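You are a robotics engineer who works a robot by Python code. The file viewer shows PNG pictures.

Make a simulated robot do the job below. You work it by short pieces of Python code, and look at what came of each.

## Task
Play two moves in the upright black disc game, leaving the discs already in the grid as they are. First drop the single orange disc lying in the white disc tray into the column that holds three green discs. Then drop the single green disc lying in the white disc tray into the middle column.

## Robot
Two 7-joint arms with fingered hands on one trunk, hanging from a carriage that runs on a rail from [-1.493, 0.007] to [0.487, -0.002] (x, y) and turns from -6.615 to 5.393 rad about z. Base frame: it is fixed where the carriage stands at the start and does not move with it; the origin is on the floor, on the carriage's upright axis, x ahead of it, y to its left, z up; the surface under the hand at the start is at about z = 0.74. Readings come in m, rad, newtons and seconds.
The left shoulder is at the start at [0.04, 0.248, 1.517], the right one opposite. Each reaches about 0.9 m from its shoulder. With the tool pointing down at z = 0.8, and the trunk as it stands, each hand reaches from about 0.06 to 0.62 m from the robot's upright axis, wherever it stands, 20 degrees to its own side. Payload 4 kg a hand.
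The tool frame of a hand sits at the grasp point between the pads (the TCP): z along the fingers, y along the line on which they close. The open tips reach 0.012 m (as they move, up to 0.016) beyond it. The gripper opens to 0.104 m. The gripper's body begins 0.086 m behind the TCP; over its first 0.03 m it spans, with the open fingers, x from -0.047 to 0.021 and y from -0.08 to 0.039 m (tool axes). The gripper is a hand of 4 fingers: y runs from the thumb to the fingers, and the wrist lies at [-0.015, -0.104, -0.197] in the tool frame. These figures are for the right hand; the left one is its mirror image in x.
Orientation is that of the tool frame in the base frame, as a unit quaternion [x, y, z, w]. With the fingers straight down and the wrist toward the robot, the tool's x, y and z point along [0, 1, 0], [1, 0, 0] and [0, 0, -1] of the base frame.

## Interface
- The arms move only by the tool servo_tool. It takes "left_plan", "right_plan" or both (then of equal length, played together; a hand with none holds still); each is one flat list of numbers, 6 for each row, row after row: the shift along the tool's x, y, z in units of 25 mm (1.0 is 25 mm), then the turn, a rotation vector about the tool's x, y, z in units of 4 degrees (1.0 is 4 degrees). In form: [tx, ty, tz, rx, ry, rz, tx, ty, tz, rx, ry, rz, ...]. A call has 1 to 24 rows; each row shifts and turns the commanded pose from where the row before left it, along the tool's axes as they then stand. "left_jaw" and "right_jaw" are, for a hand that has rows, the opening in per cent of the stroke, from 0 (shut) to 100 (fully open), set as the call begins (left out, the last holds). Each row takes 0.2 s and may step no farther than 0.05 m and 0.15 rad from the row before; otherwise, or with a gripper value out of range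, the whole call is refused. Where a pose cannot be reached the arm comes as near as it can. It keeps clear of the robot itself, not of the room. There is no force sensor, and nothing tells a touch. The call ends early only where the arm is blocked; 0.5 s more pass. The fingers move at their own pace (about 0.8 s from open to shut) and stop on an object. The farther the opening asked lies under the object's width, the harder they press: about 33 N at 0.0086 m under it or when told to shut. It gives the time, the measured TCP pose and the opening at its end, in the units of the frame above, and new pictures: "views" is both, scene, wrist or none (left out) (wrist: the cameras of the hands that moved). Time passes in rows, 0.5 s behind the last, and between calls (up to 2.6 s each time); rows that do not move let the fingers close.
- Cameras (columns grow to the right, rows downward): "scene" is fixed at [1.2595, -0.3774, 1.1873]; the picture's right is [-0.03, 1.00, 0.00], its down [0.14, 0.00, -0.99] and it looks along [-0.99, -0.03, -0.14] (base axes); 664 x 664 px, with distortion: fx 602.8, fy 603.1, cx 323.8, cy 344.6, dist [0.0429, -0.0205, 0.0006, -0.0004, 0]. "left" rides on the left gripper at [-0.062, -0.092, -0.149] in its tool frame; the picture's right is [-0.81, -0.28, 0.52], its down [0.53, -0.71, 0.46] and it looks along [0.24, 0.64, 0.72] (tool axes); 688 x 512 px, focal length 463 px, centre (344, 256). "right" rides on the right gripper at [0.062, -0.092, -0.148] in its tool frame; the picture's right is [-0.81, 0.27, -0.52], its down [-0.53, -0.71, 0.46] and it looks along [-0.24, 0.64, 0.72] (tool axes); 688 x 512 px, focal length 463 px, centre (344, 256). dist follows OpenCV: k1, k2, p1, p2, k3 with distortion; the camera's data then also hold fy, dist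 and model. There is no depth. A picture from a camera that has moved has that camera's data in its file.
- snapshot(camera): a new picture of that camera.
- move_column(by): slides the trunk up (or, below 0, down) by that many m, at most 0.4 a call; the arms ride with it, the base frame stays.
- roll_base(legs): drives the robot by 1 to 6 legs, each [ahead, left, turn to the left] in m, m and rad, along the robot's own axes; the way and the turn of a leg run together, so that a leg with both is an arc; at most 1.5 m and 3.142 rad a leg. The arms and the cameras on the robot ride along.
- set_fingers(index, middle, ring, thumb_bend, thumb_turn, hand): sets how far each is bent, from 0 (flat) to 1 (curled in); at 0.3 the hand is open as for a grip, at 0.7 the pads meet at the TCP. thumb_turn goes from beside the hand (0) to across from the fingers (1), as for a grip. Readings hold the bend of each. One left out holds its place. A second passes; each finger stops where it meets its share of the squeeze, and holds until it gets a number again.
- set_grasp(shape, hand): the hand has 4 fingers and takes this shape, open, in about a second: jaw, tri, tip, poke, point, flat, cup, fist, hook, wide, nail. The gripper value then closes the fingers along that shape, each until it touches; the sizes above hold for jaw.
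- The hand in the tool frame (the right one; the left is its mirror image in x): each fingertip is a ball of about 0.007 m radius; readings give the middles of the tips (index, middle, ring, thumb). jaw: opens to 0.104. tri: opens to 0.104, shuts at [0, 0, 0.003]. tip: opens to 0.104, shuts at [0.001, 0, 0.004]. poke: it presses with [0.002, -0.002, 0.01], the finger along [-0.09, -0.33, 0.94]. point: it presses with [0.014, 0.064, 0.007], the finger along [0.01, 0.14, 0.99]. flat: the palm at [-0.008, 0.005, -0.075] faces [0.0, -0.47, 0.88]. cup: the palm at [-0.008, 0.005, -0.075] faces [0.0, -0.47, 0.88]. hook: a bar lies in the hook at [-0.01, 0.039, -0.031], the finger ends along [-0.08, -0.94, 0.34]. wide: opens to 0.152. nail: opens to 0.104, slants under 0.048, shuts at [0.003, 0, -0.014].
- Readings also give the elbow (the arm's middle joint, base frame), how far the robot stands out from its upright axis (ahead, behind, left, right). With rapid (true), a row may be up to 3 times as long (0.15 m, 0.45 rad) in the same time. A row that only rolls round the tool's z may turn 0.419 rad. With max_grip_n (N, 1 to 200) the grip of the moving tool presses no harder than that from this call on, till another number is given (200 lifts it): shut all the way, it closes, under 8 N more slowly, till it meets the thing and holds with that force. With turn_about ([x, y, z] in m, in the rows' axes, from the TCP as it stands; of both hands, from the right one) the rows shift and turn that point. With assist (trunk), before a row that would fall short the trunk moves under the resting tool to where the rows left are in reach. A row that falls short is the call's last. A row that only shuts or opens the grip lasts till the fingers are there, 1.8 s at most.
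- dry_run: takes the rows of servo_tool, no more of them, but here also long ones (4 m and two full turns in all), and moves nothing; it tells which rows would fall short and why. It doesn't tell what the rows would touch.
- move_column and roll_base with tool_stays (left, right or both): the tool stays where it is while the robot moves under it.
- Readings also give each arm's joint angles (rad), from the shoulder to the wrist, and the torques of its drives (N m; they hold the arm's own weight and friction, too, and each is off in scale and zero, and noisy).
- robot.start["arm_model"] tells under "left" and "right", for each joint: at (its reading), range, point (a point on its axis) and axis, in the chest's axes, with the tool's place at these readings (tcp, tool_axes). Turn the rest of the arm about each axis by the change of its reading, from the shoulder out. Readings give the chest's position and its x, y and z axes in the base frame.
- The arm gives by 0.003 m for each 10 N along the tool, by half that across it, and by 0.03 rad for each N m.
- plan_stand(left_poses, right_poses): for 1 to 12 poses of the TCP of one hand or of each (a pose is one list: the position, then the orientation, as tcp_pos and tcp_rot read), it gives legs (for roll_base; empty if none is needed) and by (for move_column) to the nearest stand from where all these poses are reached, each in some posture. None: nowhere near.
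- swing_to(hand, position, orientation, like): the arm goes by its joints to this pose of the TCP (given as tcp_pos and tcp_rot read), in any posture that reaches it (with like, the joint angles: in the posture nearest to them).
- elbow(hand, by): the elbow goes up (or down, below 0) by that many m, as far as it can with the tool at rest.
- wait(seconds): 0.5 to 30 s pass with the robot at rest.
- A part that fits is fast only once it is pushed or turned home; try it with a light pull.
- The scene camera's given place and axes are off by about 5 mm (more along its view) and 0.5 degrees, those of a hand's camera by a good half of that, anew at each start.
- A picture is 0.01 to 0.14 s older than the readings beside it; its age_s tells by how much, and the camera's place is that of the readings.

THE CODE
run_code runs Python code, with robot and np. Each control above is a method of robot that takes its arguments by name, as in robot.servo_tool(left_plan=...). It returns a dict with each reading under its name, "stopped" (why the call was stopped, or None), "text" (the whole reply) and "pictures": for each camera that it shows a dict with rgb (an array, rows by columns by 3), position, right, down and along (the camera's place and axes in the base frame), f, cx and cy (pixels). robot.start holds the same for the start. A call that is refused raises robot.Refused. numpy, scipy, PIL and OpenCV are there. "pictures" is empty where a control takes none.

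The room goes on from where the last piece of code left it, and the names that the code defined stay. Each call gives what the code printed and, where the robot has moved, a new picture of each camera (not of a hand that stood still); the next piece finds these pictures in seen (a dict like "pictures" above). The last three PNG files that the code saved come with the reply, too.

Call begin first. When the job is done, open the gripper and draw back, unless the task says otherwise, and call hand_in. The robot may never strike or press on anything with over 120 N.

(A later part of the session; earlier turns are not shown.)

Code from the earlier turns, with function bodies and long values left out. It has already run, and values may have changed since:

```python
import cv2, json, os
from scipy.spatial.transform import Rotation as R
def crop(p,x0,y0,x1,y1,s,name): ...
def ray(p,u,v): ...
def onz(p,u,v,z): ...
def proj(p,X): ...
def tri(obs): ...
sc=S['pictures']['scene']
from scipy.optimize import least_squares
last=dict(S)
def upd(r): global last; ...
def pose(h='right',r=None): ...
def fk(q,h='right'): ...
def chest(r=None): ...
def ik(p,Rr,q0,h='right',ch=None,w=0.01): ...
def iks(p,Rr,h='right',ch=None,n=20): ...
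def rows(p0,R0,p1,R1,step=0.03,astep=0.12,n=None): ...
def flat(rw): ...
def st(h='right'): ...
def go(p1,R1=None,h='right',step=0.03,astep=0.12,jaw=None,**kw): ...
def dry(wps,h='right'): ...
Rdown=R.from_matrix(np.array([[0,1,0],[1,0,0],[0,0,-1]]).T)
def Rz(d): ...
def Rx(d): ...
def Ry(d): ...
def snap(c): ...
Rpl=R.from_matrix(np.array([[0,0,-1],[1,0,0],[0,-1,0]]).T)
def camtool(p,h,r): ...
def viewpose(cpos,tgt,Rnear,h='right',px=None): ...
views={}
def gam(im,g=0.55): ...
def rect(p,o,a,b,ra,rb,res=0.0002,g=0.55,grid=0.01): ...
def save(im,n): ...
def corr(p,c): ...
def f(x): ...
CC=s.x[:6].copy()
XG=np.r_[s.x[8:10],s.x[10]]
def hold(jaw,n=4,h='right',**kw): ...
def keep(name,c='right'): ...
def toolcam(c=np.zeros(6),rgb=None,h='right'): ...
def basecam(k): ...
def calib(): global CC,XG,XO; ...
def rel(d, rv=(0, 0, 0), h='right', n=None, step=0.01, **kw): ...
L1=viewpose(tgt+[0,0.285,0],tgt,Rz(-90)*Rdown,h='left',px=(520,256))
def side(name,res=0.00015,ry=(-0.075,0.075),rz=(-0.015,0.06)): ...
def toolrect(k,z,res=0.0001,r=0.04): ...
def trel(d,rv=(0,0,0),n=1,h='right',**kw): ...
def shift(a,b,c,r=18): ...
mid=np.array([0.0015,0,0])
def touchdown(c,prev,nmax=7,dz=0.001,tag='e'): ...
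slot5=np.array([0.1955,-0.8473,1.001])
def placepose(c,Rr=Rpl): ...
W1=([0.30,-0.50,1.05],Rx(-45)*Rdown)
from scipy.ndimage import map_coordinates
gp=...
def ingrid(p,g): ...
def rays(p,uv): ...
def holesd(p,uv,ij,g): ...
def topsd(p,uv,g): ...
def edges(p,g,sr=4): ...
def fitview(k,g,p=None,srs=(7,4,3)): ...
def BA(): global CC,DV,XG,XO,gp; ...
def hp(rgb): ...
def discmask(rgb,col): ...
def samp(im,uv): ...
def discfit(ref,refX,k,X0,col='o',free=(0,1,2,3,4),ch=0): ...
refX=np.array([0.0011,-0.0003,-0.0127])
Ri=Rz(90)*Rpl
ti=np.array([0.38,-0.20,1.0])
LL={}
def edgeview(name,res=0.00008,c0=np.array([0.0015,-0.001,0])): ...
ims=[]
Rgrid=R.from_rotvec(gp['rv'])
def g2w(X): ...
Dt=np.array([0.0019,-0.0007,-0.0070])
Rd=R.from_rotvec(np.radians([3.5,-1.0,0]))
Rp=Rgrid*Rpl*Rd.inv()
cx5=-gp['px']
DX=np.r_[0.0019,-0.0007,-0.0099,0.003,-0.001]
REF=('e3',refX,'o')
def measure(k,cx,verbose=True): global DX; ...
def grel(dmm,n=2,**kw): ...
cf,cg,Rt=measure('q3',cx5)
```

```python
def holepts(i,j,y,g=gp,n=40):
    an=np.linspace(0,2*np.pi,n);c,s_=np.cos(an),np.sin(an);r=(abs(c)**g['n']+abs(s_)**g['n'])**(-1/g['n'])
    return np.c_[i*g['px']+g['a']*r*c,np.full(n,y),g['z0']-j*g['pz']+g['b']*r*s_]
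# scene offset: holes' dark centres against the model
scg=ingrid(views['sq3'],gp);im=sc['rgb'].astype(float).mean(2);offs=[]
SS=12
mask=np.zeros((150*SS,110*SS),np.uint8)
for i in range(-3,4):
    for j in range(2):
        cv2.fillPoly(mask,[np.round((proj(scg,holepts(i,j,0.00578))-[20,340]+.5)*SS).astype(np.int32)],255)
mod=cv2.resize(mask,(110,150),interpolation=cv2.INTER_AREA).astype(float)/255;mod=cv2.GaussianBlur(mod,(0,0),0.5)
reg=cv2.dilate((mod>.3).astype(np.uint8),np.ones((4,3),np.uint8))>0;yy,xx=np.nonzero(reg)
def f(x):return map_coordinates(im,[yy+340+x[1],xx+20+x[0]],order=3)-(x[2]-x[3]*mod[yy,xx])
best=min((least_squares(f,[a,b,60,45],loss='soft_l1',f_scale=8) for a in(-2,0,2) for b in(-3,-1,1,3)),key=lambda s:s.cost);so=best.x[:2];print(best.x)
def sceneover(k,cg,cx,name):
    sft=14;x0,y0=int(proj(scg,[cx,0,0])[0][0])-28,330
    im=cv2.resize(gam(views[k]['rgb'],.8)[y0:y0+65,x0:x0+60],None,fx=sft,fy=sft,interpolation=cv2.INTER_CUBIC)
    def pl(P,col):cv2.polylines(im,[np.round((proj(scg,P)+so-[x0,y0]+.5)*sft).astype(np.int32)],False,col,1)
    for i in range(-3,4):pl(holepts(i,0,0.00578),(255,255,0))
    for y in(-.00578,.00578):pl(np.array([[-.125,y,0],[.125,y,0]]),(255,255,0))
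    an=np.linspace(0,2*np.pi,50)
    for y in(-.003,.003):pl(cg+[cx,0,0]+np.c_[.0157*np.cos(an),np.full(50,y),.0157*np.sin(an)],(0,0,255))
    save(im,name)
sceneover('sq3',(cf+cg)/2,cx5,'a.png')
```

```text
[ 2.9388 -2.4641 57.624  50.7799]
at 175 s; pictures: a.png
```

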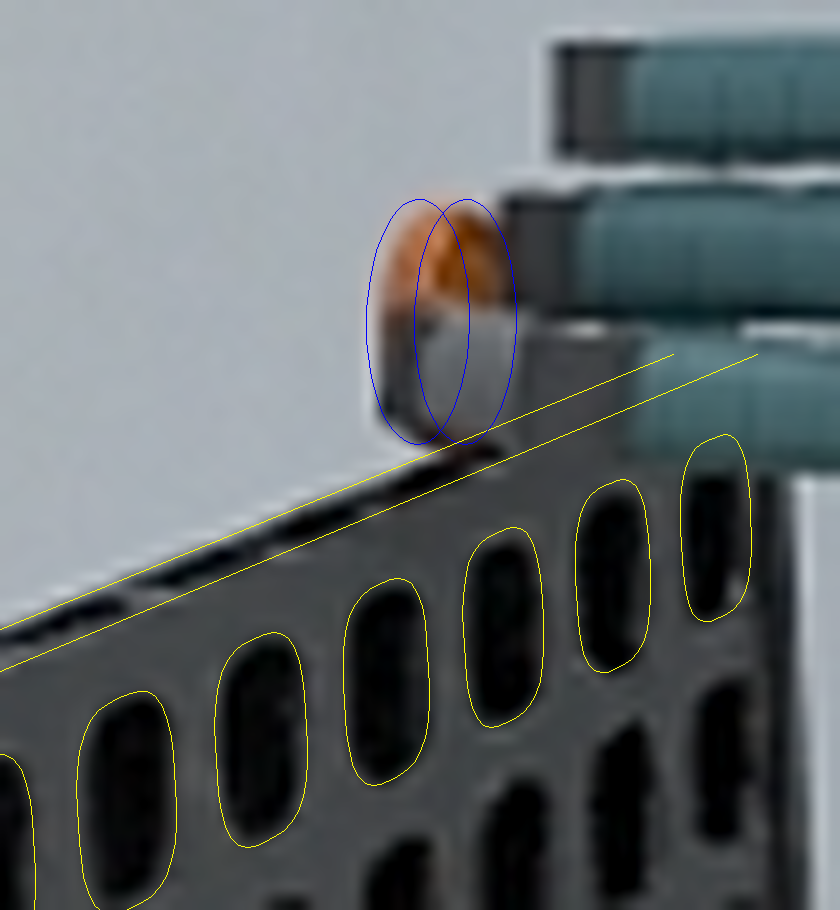

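```python
save(np.vstack([rect(ingrid(corr(basecam(k),CC+DV[k]),gp),[0,0,0],[1,0,0],[0,1,0],(-0.135,0.135),(-0.014,0.014),0.0002,grid=0.005) for k in('g1','g2','g3')]),'b.png')
im=views['sq3']['rgb'].astype(float).mean(2);im0=sc['rgb'].astype(float).mean(2)
def xedge(im,v,u0,u1):
    u=np.arange(u0,u1,0.05);val=map_coordinates(im,[np.full(len(u),v),u],order=1);th=(np.median(val[:15])+np.median(val[-15:]))/2
    i=np.argmax((val<th)!=(val[0]<th));return u[i]
for z in(-0.01,-0.03,-0.05,-0.07):
    a=proj(scg,[0.1300,-0.0078,z])[0];b=proj(scg,[-0.1300,0.0078,z])[0]
    print(z,xedge(im0,a[1]+so[1],a[0]-1,a[0]+7)-a[0],xedge(im0,b[1]+so[1],b[0]-0.5,b[0]+7)-b[0],xedge(im,a[1]+so[1],a[0]-1,a[0]+7)-a[0])
c_=(cf+cg)/2+[cx5,0,0]
for dz in(0.004,0.006,0.008,0.010):
    a=proj(scg,c_+[np.sqrt(.0157**2-dz**2),-.003,dz])[0];v=a[1]+so[1]
    print(dz,xedge(im,v,a[0]-1,a[0]+6.5)-a[0],xedge(views['sq3']['rgb'][...,2].astype(float),v,a[0]-1,a[0]+6.5)-a[0])
```

```text
-0.01 2.7500000000000533 2.8999999999998067 2.7500000000000533
-0.03 2.800000000000054 2.999999999999801 2.800000000000054
-0.05 2.850000000000051 2.7499999999998153 2.850000000000051
-0.07 2.7000000000000526 2.999999999999801 2.7000000000000526
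0.004 4.049999999999713 3.9499999999997186
0.006 3.999999999999716 3.9499999999997186
0.008 4.149999999999707 4.09999999999971
0.01 4.149999999999707 4.09999999999971
at 175 s; pictures: b.png
```

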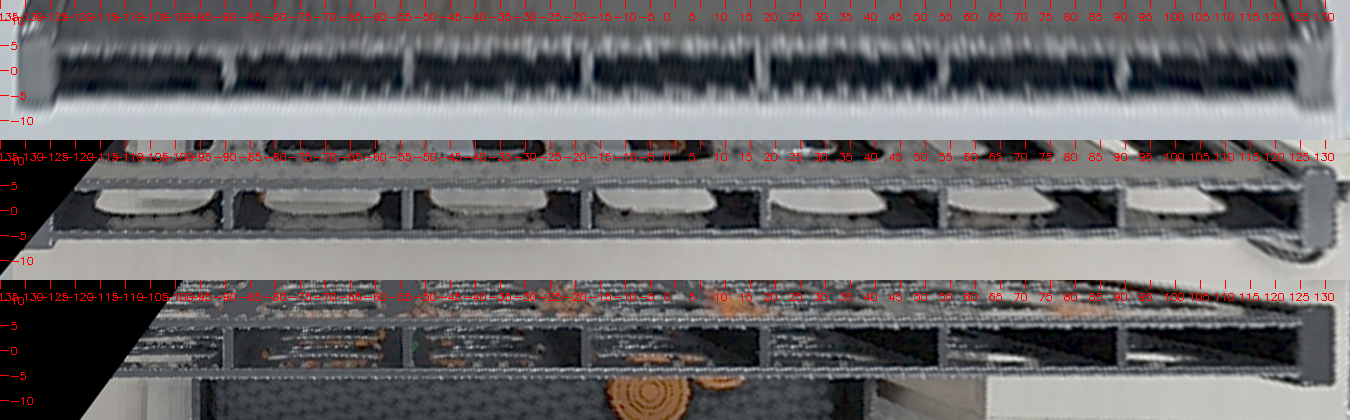

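```python
grel([0.35,-0.5,-1.5],n=2);cf,cg,Rt=measure('q4',cx5)
def descend(tag,cx,n,dz=1.2):
    global cf,cg,Rt
    k0=[k for k in views if k[0]=='q'][-1]
    for i in range(n):
        z0=cf[2];grel([0,0,-dz],n=2);k=tag+str(i);cf,cg,Rt=measure(k,cx)
        d=shift(views[k0]['rgb'],views[k]['rgb'],(350,331),14);th=shift(views[k0]['rgb'],views[k]['rgb'],(308,436),12)
        print('   step',round((cf[2]-z0)*1000,2),'disc px',d,'thumb px',th)
        if np.linalg.norm(d)>0.7 or (z0-cf[2])*1000<0.6*dz:break
descend('q5',cx5,3)
crop(gam(views[[k for k in views if k[0]=='q'][-1]]['rgb']),260,260,420,420,5,'a.png')
```

```text
q4 res 0.14 | fixed-disc in slot mm [ 0.69  0.09 17.33] | fitted [ 0.71 -0.34 17.06] yaw 1.1 lean -1.0 | in hand [ 2.27 -0.57 -9.46] [ 2.7 -2.1] 0.61 gap 0.026 tq [-0.11, 17.89, 1.69, -3.05, 0.0, -1.14, -0.02]
q50 res 0.13 | fixed-disc in slot mm [ 0.56 -0.71 16.  ] | fitted [ 0.51 -1.05 15.68] yaw 1.1 lean -1.1 | in hand [ 2.32 -0.63 -9.55] [ 2.6 -2.2] 0.69 gap 0.026 tq [0.29, 17.48, 1.84, -2.95, 0.01, -1.14, -0.02]
   step -1.33 disc px [0.0106 0.0157] thumb px [0.0069 0.0909]
q51 res 0.14 | fixed-disc in slot mm [ 0.55  0.35 14.94] | fitted [ 0.66 -0.18 14.72] yaw 1.2 lean -0.9 | in hand [ 2.22 -0.5  -9.36] [ 2.5 -2. ] 0.66 gap 0.026 tq [0.56, 17.79, 1.63, -3.28, 0.02, -1.09, -0.02]
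   step -1.05 disc px [0.013  0.0058] thumb px [-0.019   0.3618]
q52 res 0.14 | fixed-disc in slot mm [ 0.49  0.2  13.55] | fitted [ 0.53 -0.25 13.28] yaw 1.2 lean -1.1 | in hand [ 2.27 -0.56 -9.43] [ 2.5 -2.2] 0.66 gap 0.026 tq [0.07, 17.51, 1.44, -2.73, 0.03, -1.12, -0.02]
   step -1.4 disc px [-0.0024 -0.0008] thumb px [-0.0638  0.6812]
at 180 s; pictures: scene, right, a.png
```

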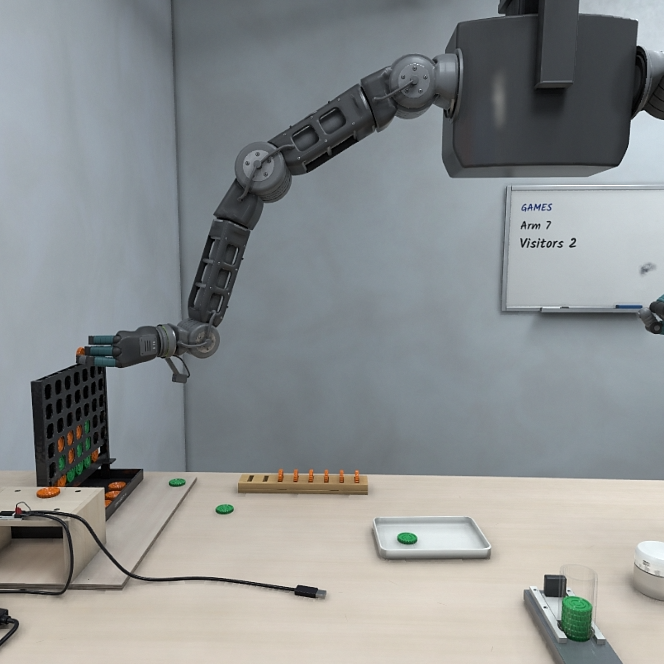

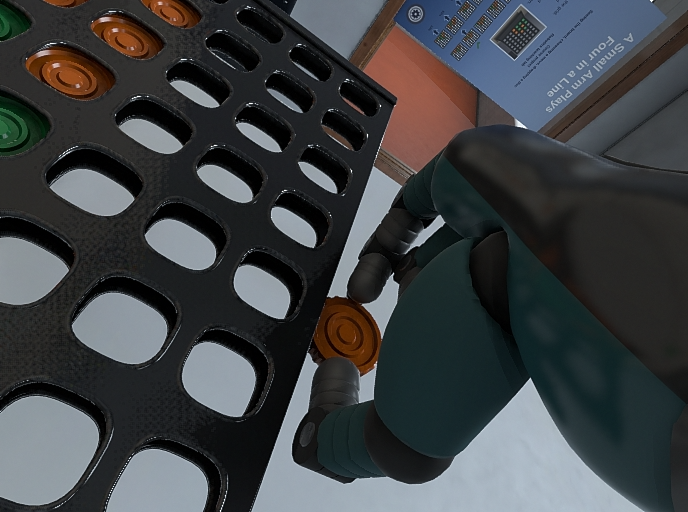

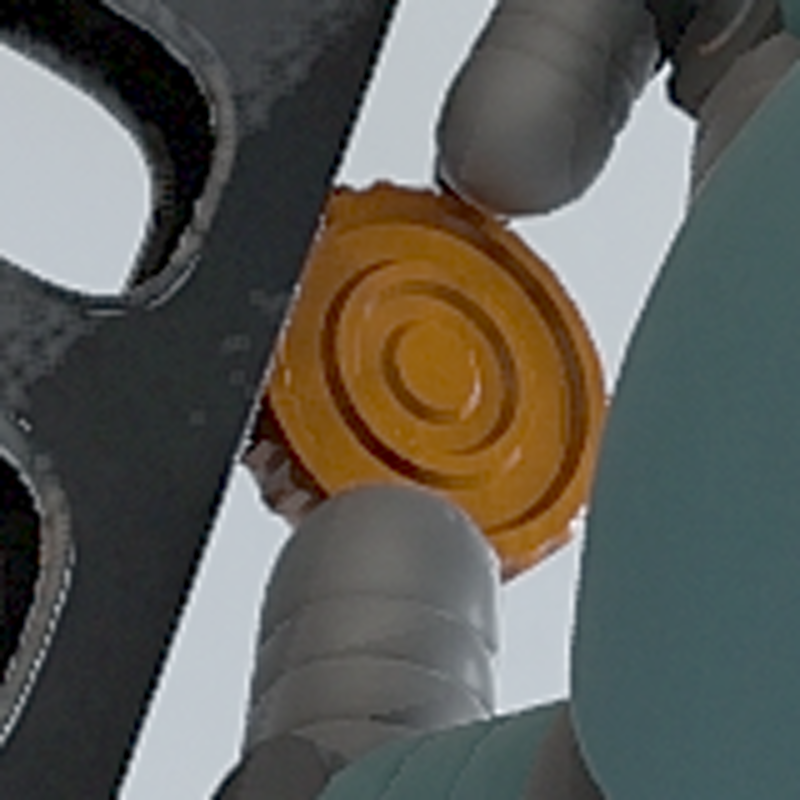

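```python
descend('q6',cx5,3,dz=1.1)
crop(gam(views[[k for k in views if k[0]=='q'][-1]]['rgb']),260,260,420,480,4,'a.png')
keep('sq6','scene');sceneover('sq6',cf,cx5,'b.png')
```

```text
q60 res 0.13 | fixed-disc in slot mm [ 0.35 -0.05 12.26] | fitted [ 0.47 -0.6  12.05] yaw 1.3 lean -1.2 | in hand [ 2.23 -0.5  -9.33] [ 2.5 -2.3] 0.67 gap 0.026 tq [0.23, 18.05, 1.58, -3.13, 0.03, -1.13, -0.05]
   step -1.29 disc px [0.0016 0.0025] thumb px [0.117  0.0936]
q61 res 0.14 | fixed-disc in slot mm [ 0.38 -0.05 11.23] | fitted [ 0.66 -0.81 11.12] yaw 1.4 lean -1.1 | in hand [ 2.11 -0.35 -9.12] [ 2.3 -2.2] 0.65 gap 0.026 tq [0.44, 17.73, 1.57, -3.07, 0.05, -1.18, -0.02]
   step -1.03 disc px [-0.0144  0.0088] thumb px [0.0172 0.3239]
q62 res 0.15 | fixed-disc in slot mm [ 0.41 -0.07 10.21] | fitted [ 0.58 -0.7  10.03] yaw 1.2 lean -1.1 | in hand [ 2.18 -0.44 -9.25] [ 2.5 -2.2] 0.66 gap 0.026 tq [0.75, 17.6, 1.74, -2.85, 0.03, -1.14, 0.01]
   step -1.02 disc px [-0.0072  0.0281] thumb px [-0.0708  0.5037]
at 185 s; pictures: scene, right, a.png, b.png
```

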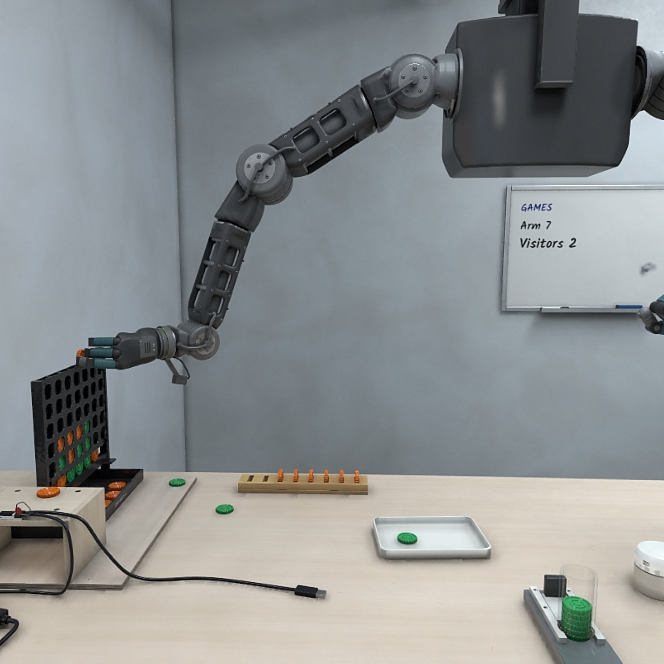

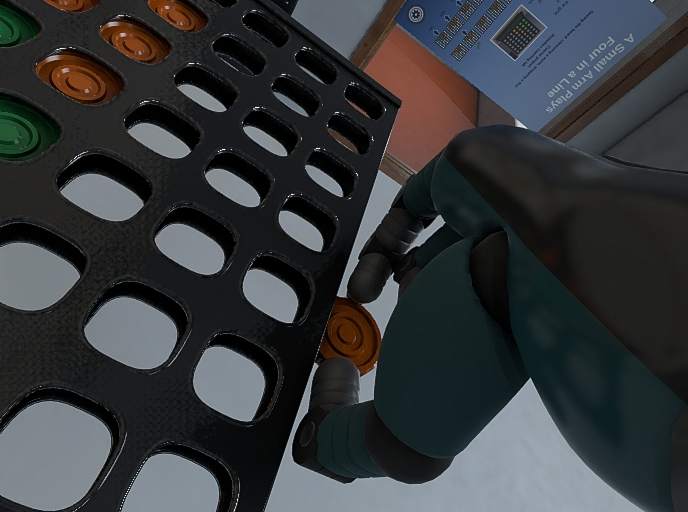

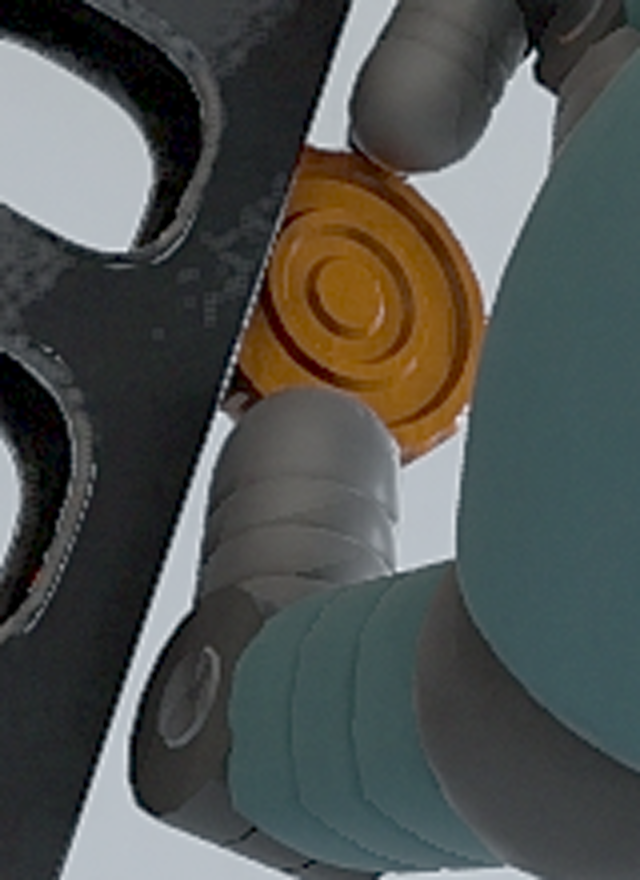

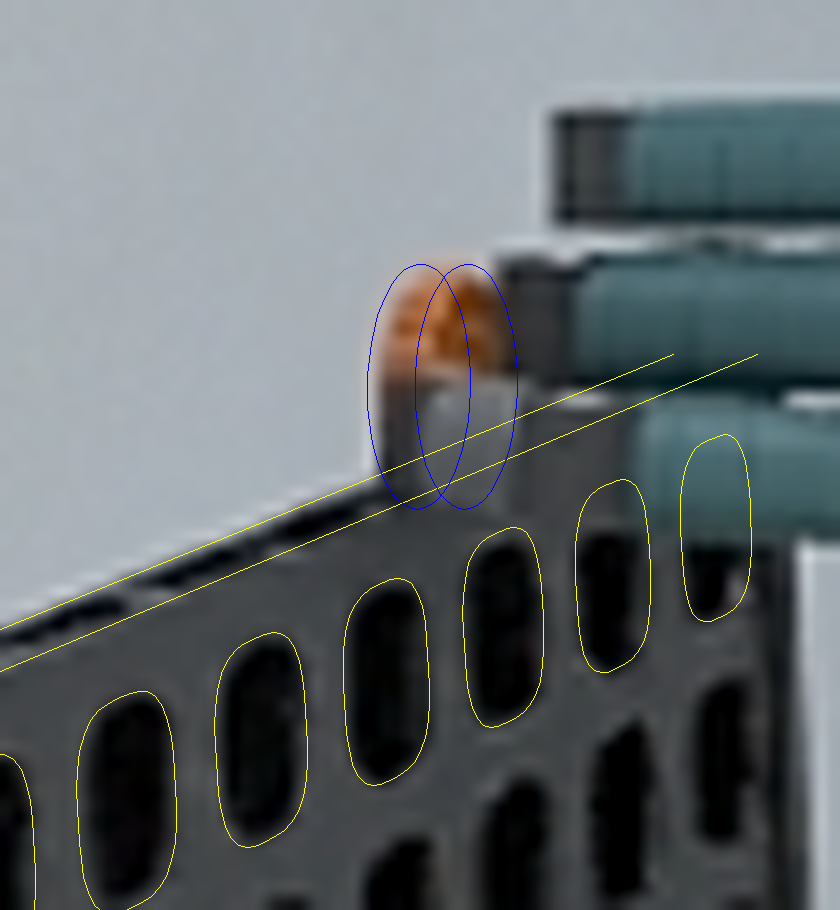

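```python
hold(38,n=4);upd(robot.wait(seconds=1.0));keep('r1');print(last['right_finger_gap'])
crop(snap('scene'),10,320,170,520,5,'a.png')
```

```text
0.04
at 187 s; pictures: scene, right, a.png
```

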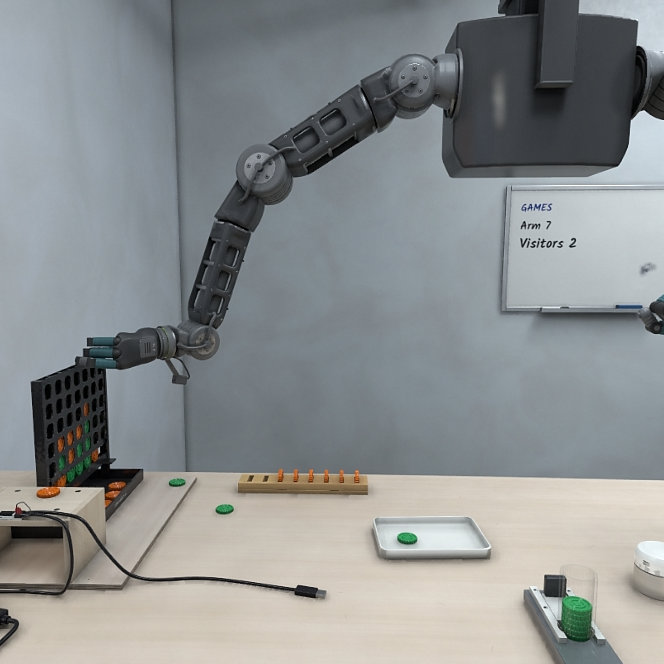

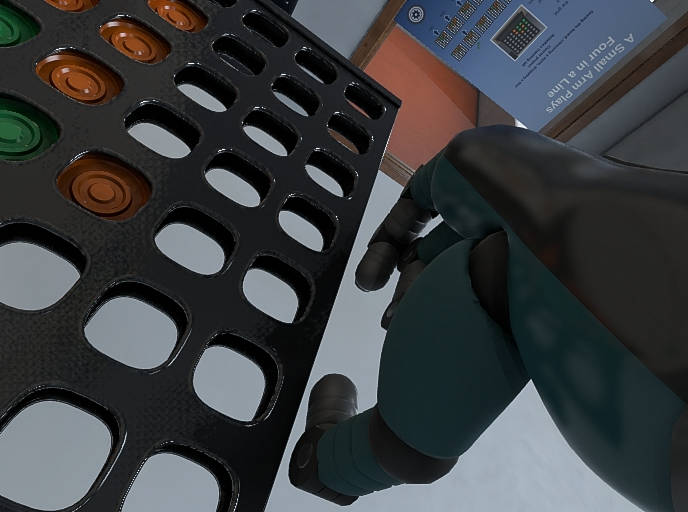

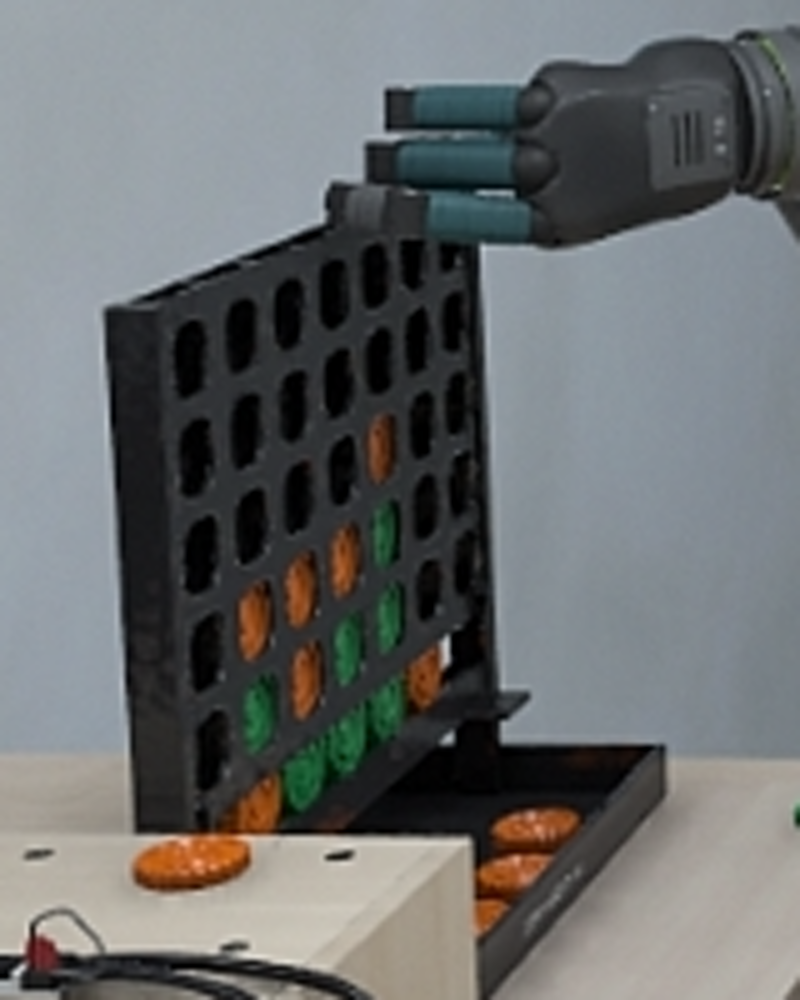

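```python
grel([0,0,25],n=3);grel([0,90,10],n=4)
go(*W1)
Rg=Rz(-42)*Rdown
go(np.r_[XG[:2],0.90],Rg)
go(np.r_[XG[:2],0.79]-Rg.apply(mid),Rg,step=0.02,jaw=39);upd(robot.wait(seconds=0.8));keep('k1');st()
save(rect(corr(basecam('k1'),CC),[0,0,XG[2]],[1,0,0],[0,1,0],(0.27,0.42),(-0.34,-0.21),0.0002,g=1),'a.png')
```

```text
err [-0.0008 -0.0015  0.0011] [ 0.2838  0.2631 -0.6352]
  err [-0.0001  0.0002 -0.0022] [-0.3141 -0.1398  0.4137]
  err [-0.0003  0.0012 -0.0008] [0.2094 0.0932 0.1577]
t 198.2 right [ 0.341  -0.2714  0.7897] x [0.6684 0.7438 0.0024] y [ 0.7438 -0.6684 -0.0055] z [-0.0024  0.0055 -1.    ] gap 0.0411 
  q [0.072, 0.565, -1.07, 1.325, -0.337, -1.054, 2.03] elbow [0.076, -0.3988, 1.2285] chest [0.0005, -0.0004, 1.5159]
at 198 s; pictures: scene, right, a.png
```

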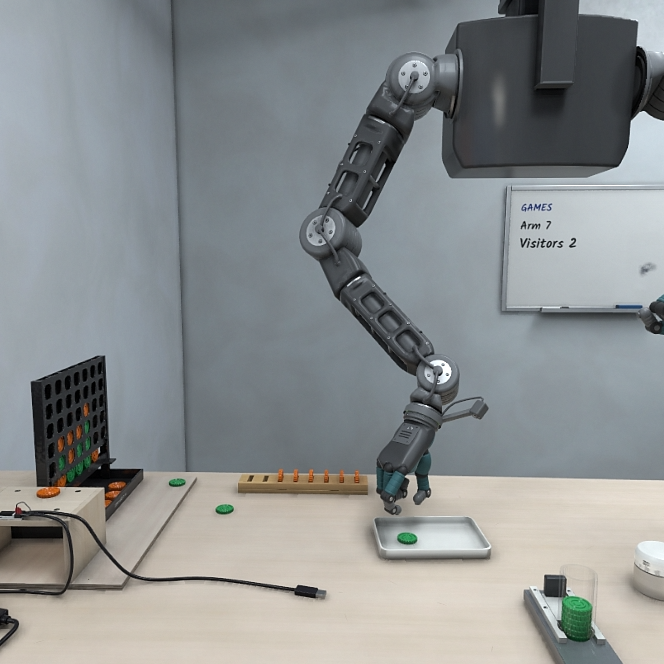

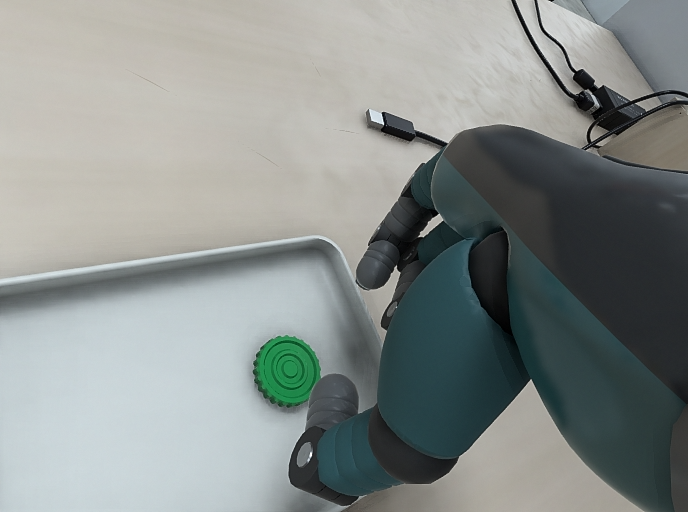

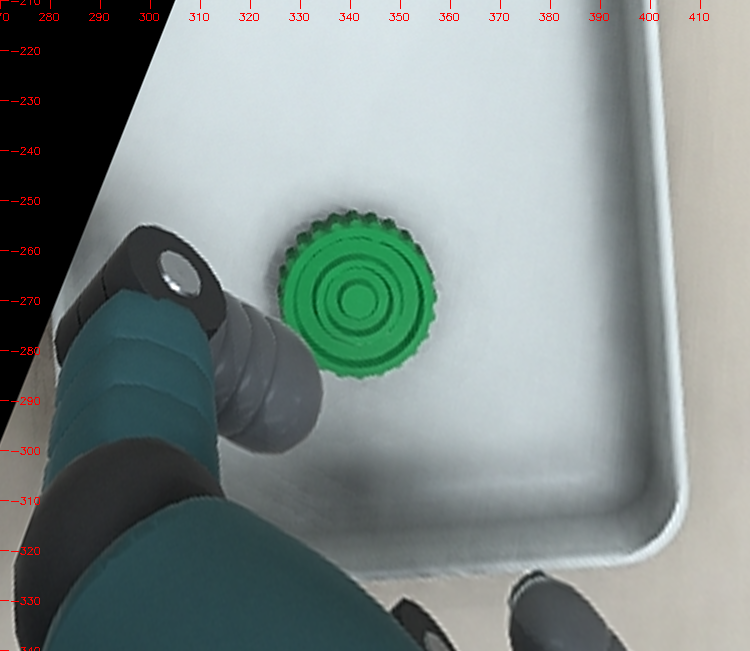

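```python
p,Rr=pose()
rel([0.3417-0.0010-0.3412,-0.270-0.0011+0.2712,0.7545-0.7897],rv=(-0.3,-0.14,2),n=5);upd(robot.wait(seconds=0.8));keep('k2');st()
z2=corr(basecam('k2'),CC)['position'][2]-XG[2]+toolcam(CC)['position'][2];print(z2)
save(toolrect('k2',z2),'a.png')
```

```text
t 200.5 right [ 0.3393 -0.2726  0.7557] x [ 0.6421  0.7666 -0.0045] y [ 0.7667 -0.6421  0.0001] z [-0.0028 -0.0035 -1.    ] gap 0.0411 
  q [0.106, 0.49, -1.112, 1.14, -0.391, -0.949, 2.08] elbow [0.0836, -0.3787, 1.2192] chest [0.0005, -0.0004, 1.5163]
0.005422814663997411
at 201 s; pictures: scene, right, a.png
```

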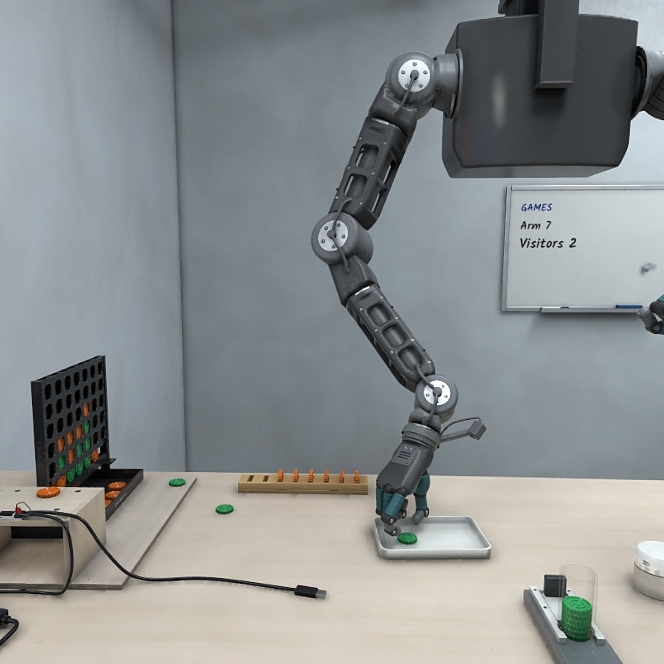

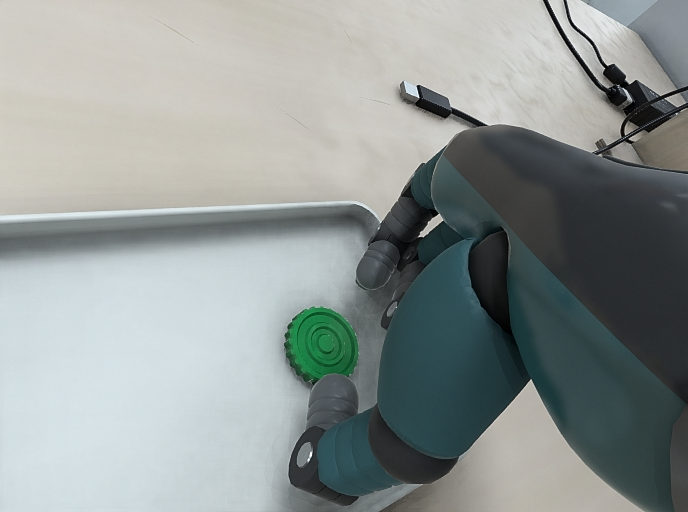

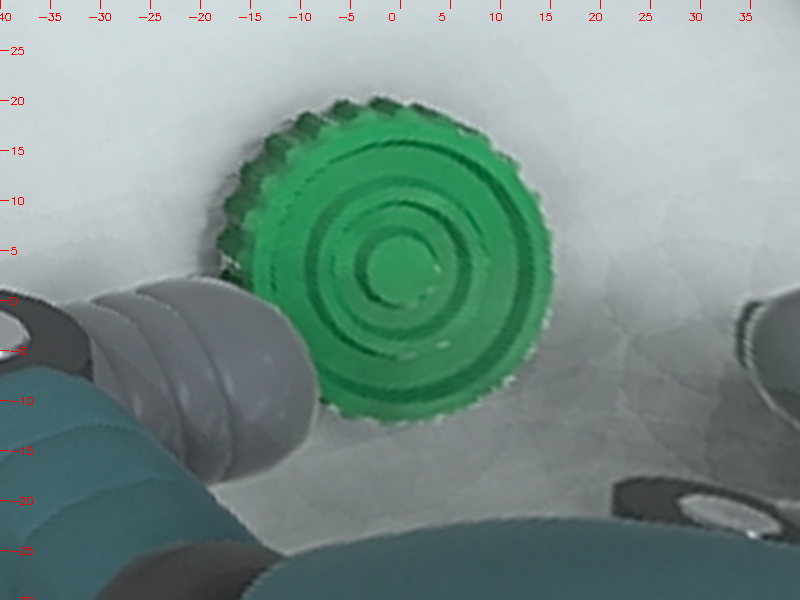

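```python
trel([0.002,0.0003,0.004],n=2);trel([0,0,0.0105],n=4);upd(robot.wait(seconds=0.7));prev=keep('k3');print(last['right_tcp_pos'],last['right_joint torques'])
z3=corr(basecam('k3'),CC)['position'][2]-XG[2]+toolcam(CC)['position'][2];print(z3)
save(np.vstack([toolrect('k3',-0.0092),toolrect('n4',-0.0092)]),'a.png')
```

```text
[0.3415, -0.2709, 0.7415] [5.28, 3.51, 2.25, 4.79, -0.53, -0.46, -0.04]
-0.00911125691708592
at 203 s; pictures: scene, right, a.png
```

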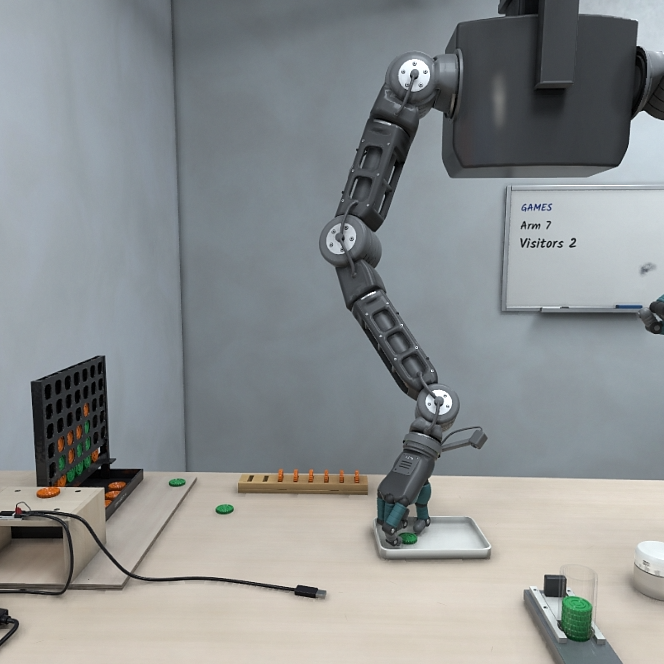

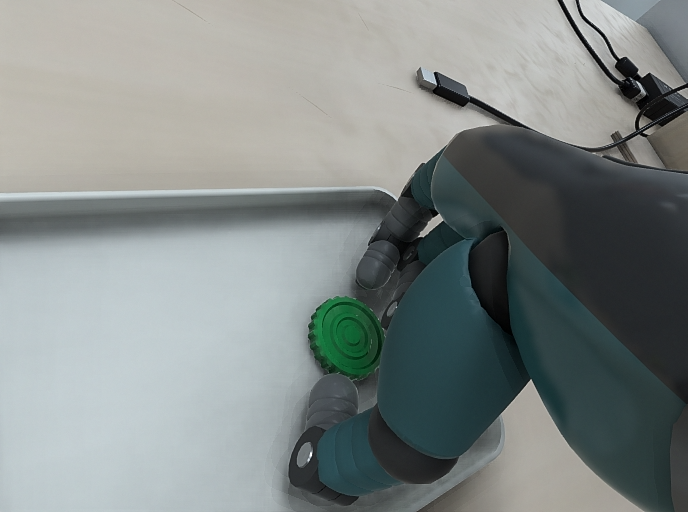

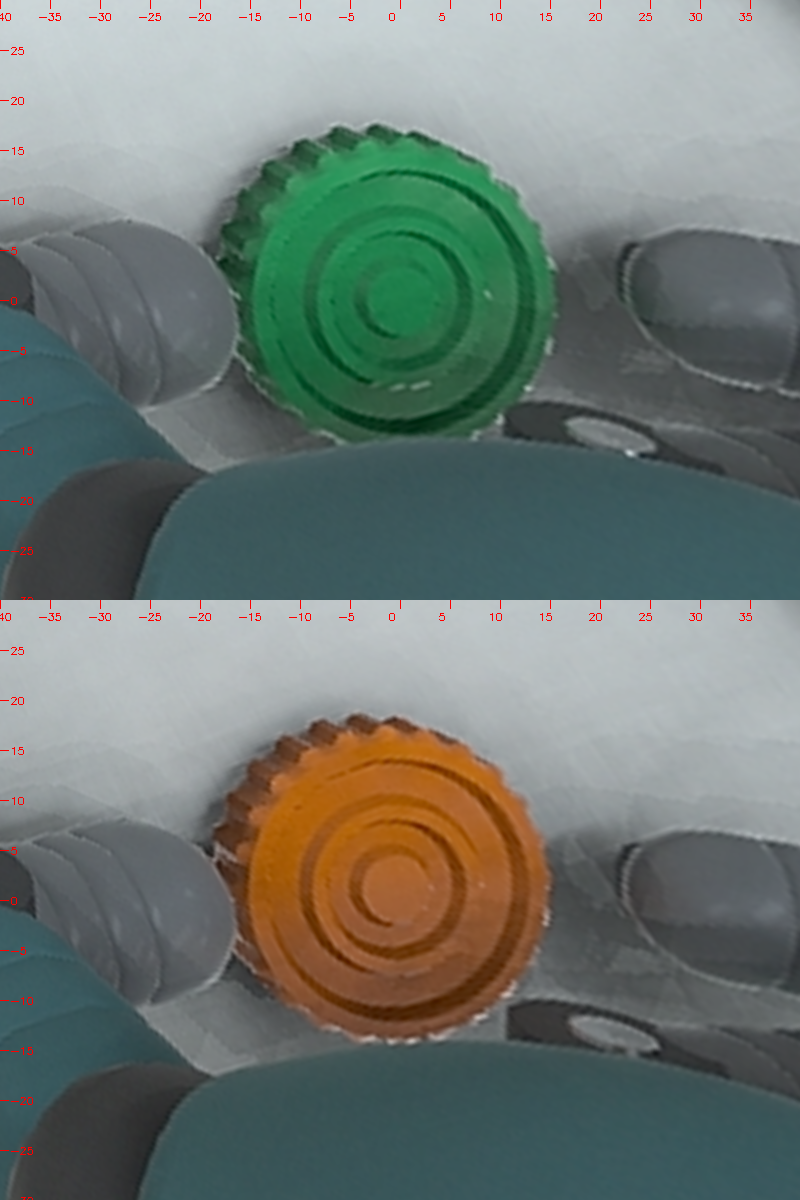

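```python
trel([-0.001,0.0002,0.0005]);upd(robot.wait(seconds=0.6));prev=keep('k4')
c=proj(toolcam(CC),[0.0012,-0.0003,-0.0097])[0]
c,prev=touchdown(c,prev,nmax=5,tag='ke')
print(c)
```

```text
0 [ 1.4873 -0.7267] idx [ 0.0408 -0.1091] th [-0.0023  0.0298] [0.3419, -0.2724, 0.7383] [5.32, 3.48, 2.32, 4.42, -0.49, -0.44, -0.03]
1 [ 0.4045 -3.14  ] idx [ 0.2241 -0.6201] th [-0.0305 -0.0042] [0.3416, -0.2722, 0.7381] [4.9, 3.64, 2.01, 4.16, -0.44, -0.42, -0.04]
[351.488  329.1905]
at 206 s; pictures: scene
```

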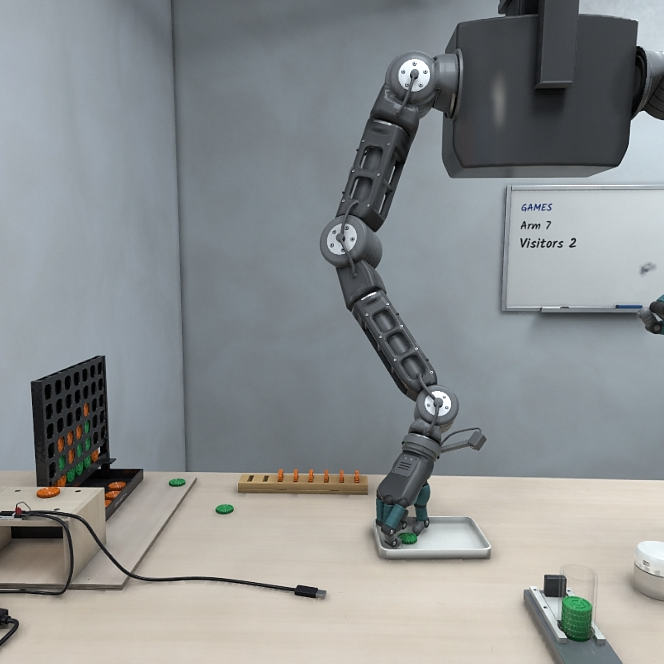

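```python
for a,b in(('k4','ke0'),('ke0','ke1')):
    A,B_=views[a]['rgb'],views[b]['rgb']
    print(a,b,'usb',shift(A,B_,(430,78),18),'traycorner',shift(A,B_,(372,190),13),'tray2',shift(A,B_,(495,445),16),'disc',shift(A,B_,(350,332),16))
save(np.hstack([cv2.resize(gam(views[k]['rgb'],.7)[160:400,290:450],None,fx=4,fy=4,interpolation=cv2.INTER_CUBIC) for k in('ke0','ke1')]),'a.png')
crop(snap('scene'),360,495,450,570,10,'b.png')
```

```text
k4 ke0 usb [ 1.1182 -0.9871] traycorner [ 1.3983 -1.1171] tray2 [ 1.792  -0.2576] disc [ 1.4965 -0.7198]
ke0 ke1 usb [ 0.194  -1.9493] traycorner [ 0.6324 -2.7137] tray2 [ 0.6064 -1.9887] disc [ 0.48   -3.1189]
at 206 s; pictures: a.png, b.png
```

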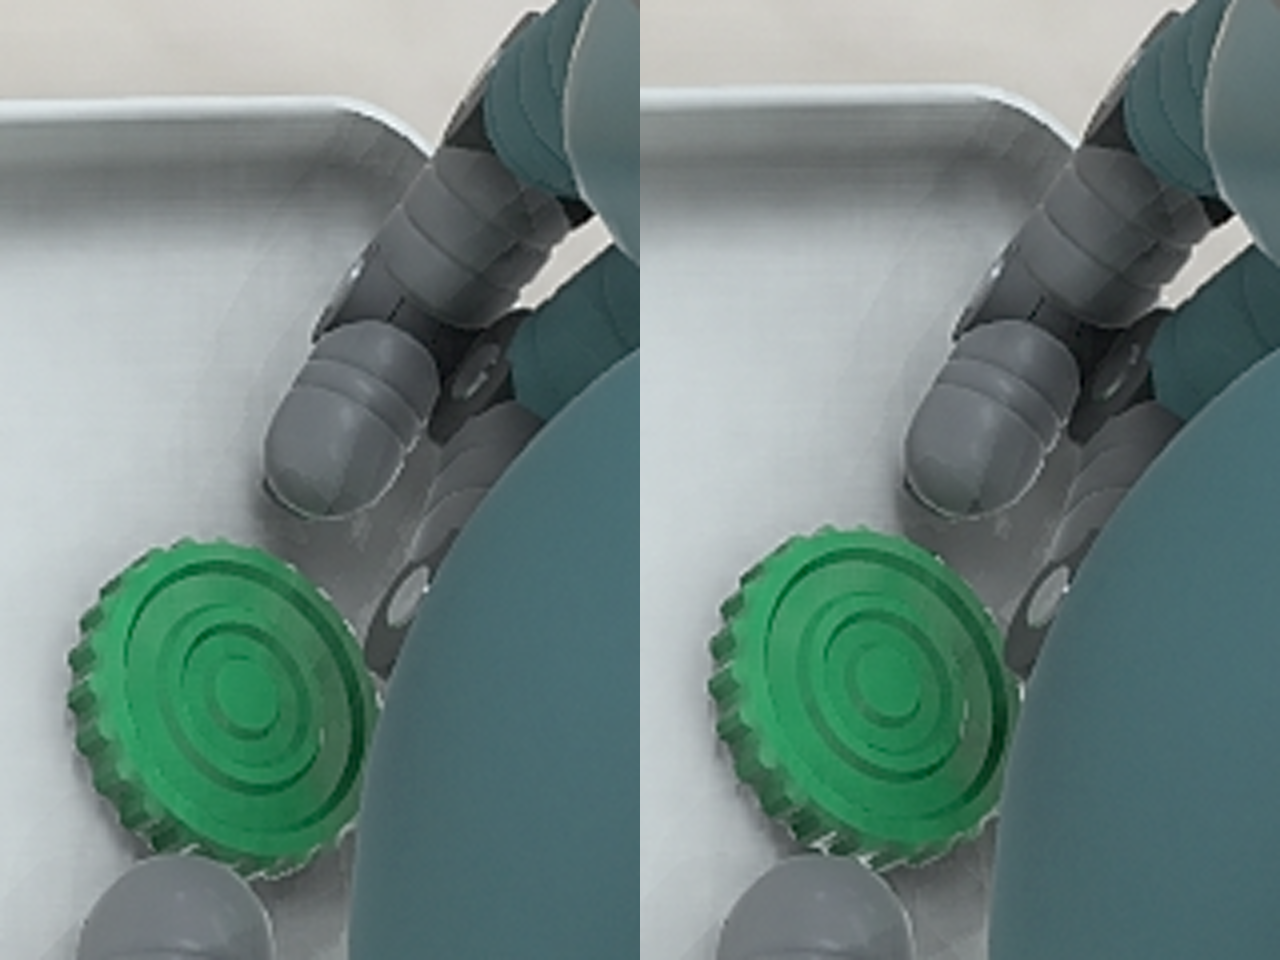

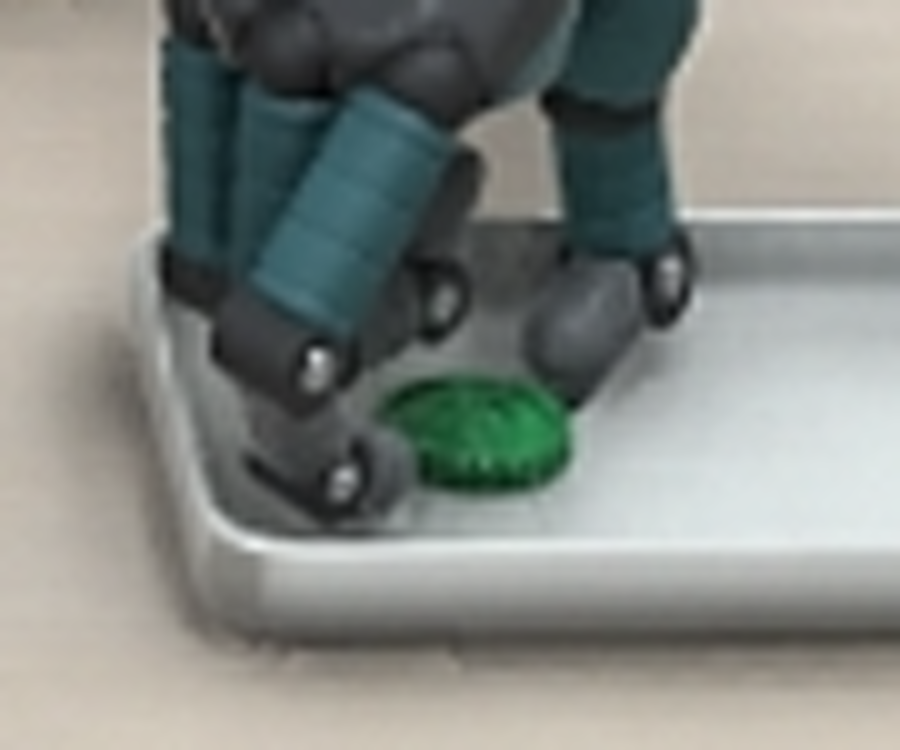

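```python
save(toolrect('ke1',-0.0120),'b.png')
trel([0,0.0006,0.0002]);upd(robot.wait(seconds=0.6));v=keep('k5');d=shift(prev['rgb'],v['rgb'],c);c=c+d;prev=v;print(d,last['right_joint torques'])
c,prev=touchdown(c,prev,nmax=2,tag='kf')
k=[k for k in views if k.startswith('kf')][-1]
print('thumb',shift(views['k4']['rgb'],views[k]['rgb'],(308,452),12),'idx',shift(views['k4']['rgb'],views[k]['rgb'],(375,268),12))
save(np.vstack([toolrect(k,-0.0127),toolrect('f0',-0.0127)]),'a.png')
```

```text
[0.9316 2.6189] [5.3, 3.36, 2.54, 4.55, -0.49, -0.45, -0.02]
0 [-0.5     0.3615] idx [0.0829 0.0255] th [ 0.0087 -0.0023] [0.3419, -0.2733, 0.7367] [4.82, 3.84, 2.14, 4.36, -0.44, -0.45, -0.04]
thumb [0.1912 0.0706] idx [ 0.3385 -0.4881]
at 208 s; pictures: scene, b.png, a.png
```

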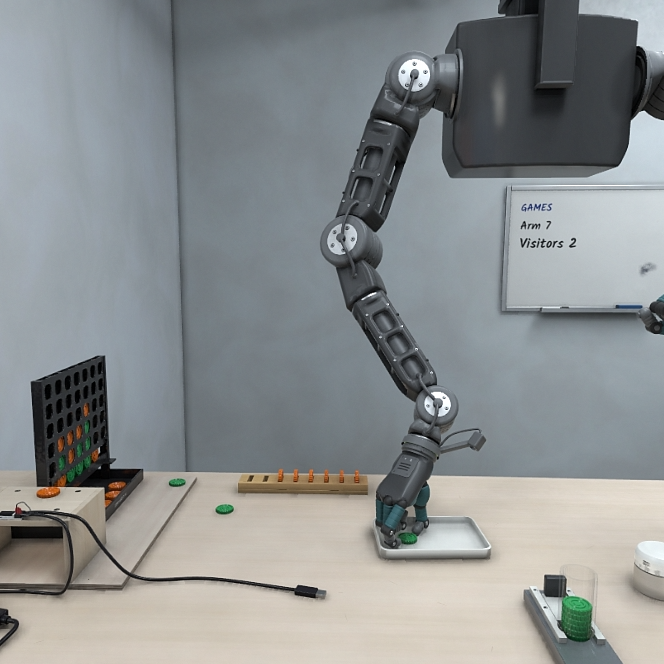

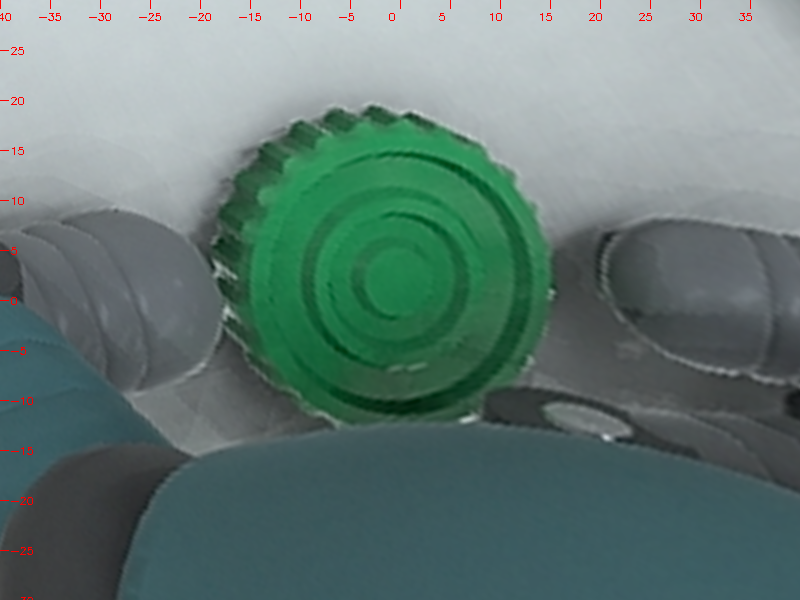

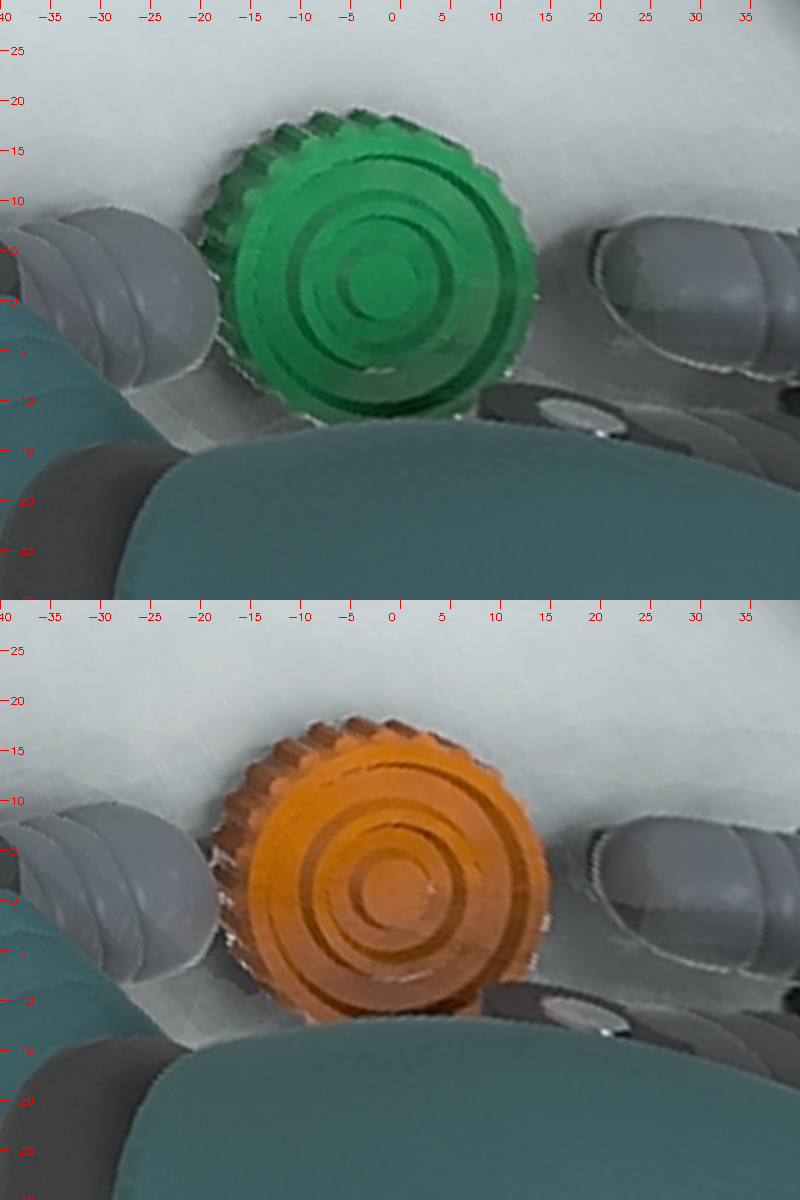

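```python
c,prev=touchdown(c,prev,nmax=1,tag='kg')
print('thumb',shift(views['k4']['rgb'],prev['rgb'],(308,452),12),'idx',shift(views['k4']['rgb'],prev['rgb'],(375,268),12),c)
```

```text
0 [0.452  0.6073] idx [0.1076 0.6959] th [ 0.131  -0.2449] [0.3426, -0.272, 0.7375] [3.57, 3.49, 1.83, 3.76, -0.2, -0.11, -0.09]
thumb [ 0.3327 -0.1633] idx [0.4238 0.2218] [352.3716 332.7782]
at 209 s; pictures: scene
```

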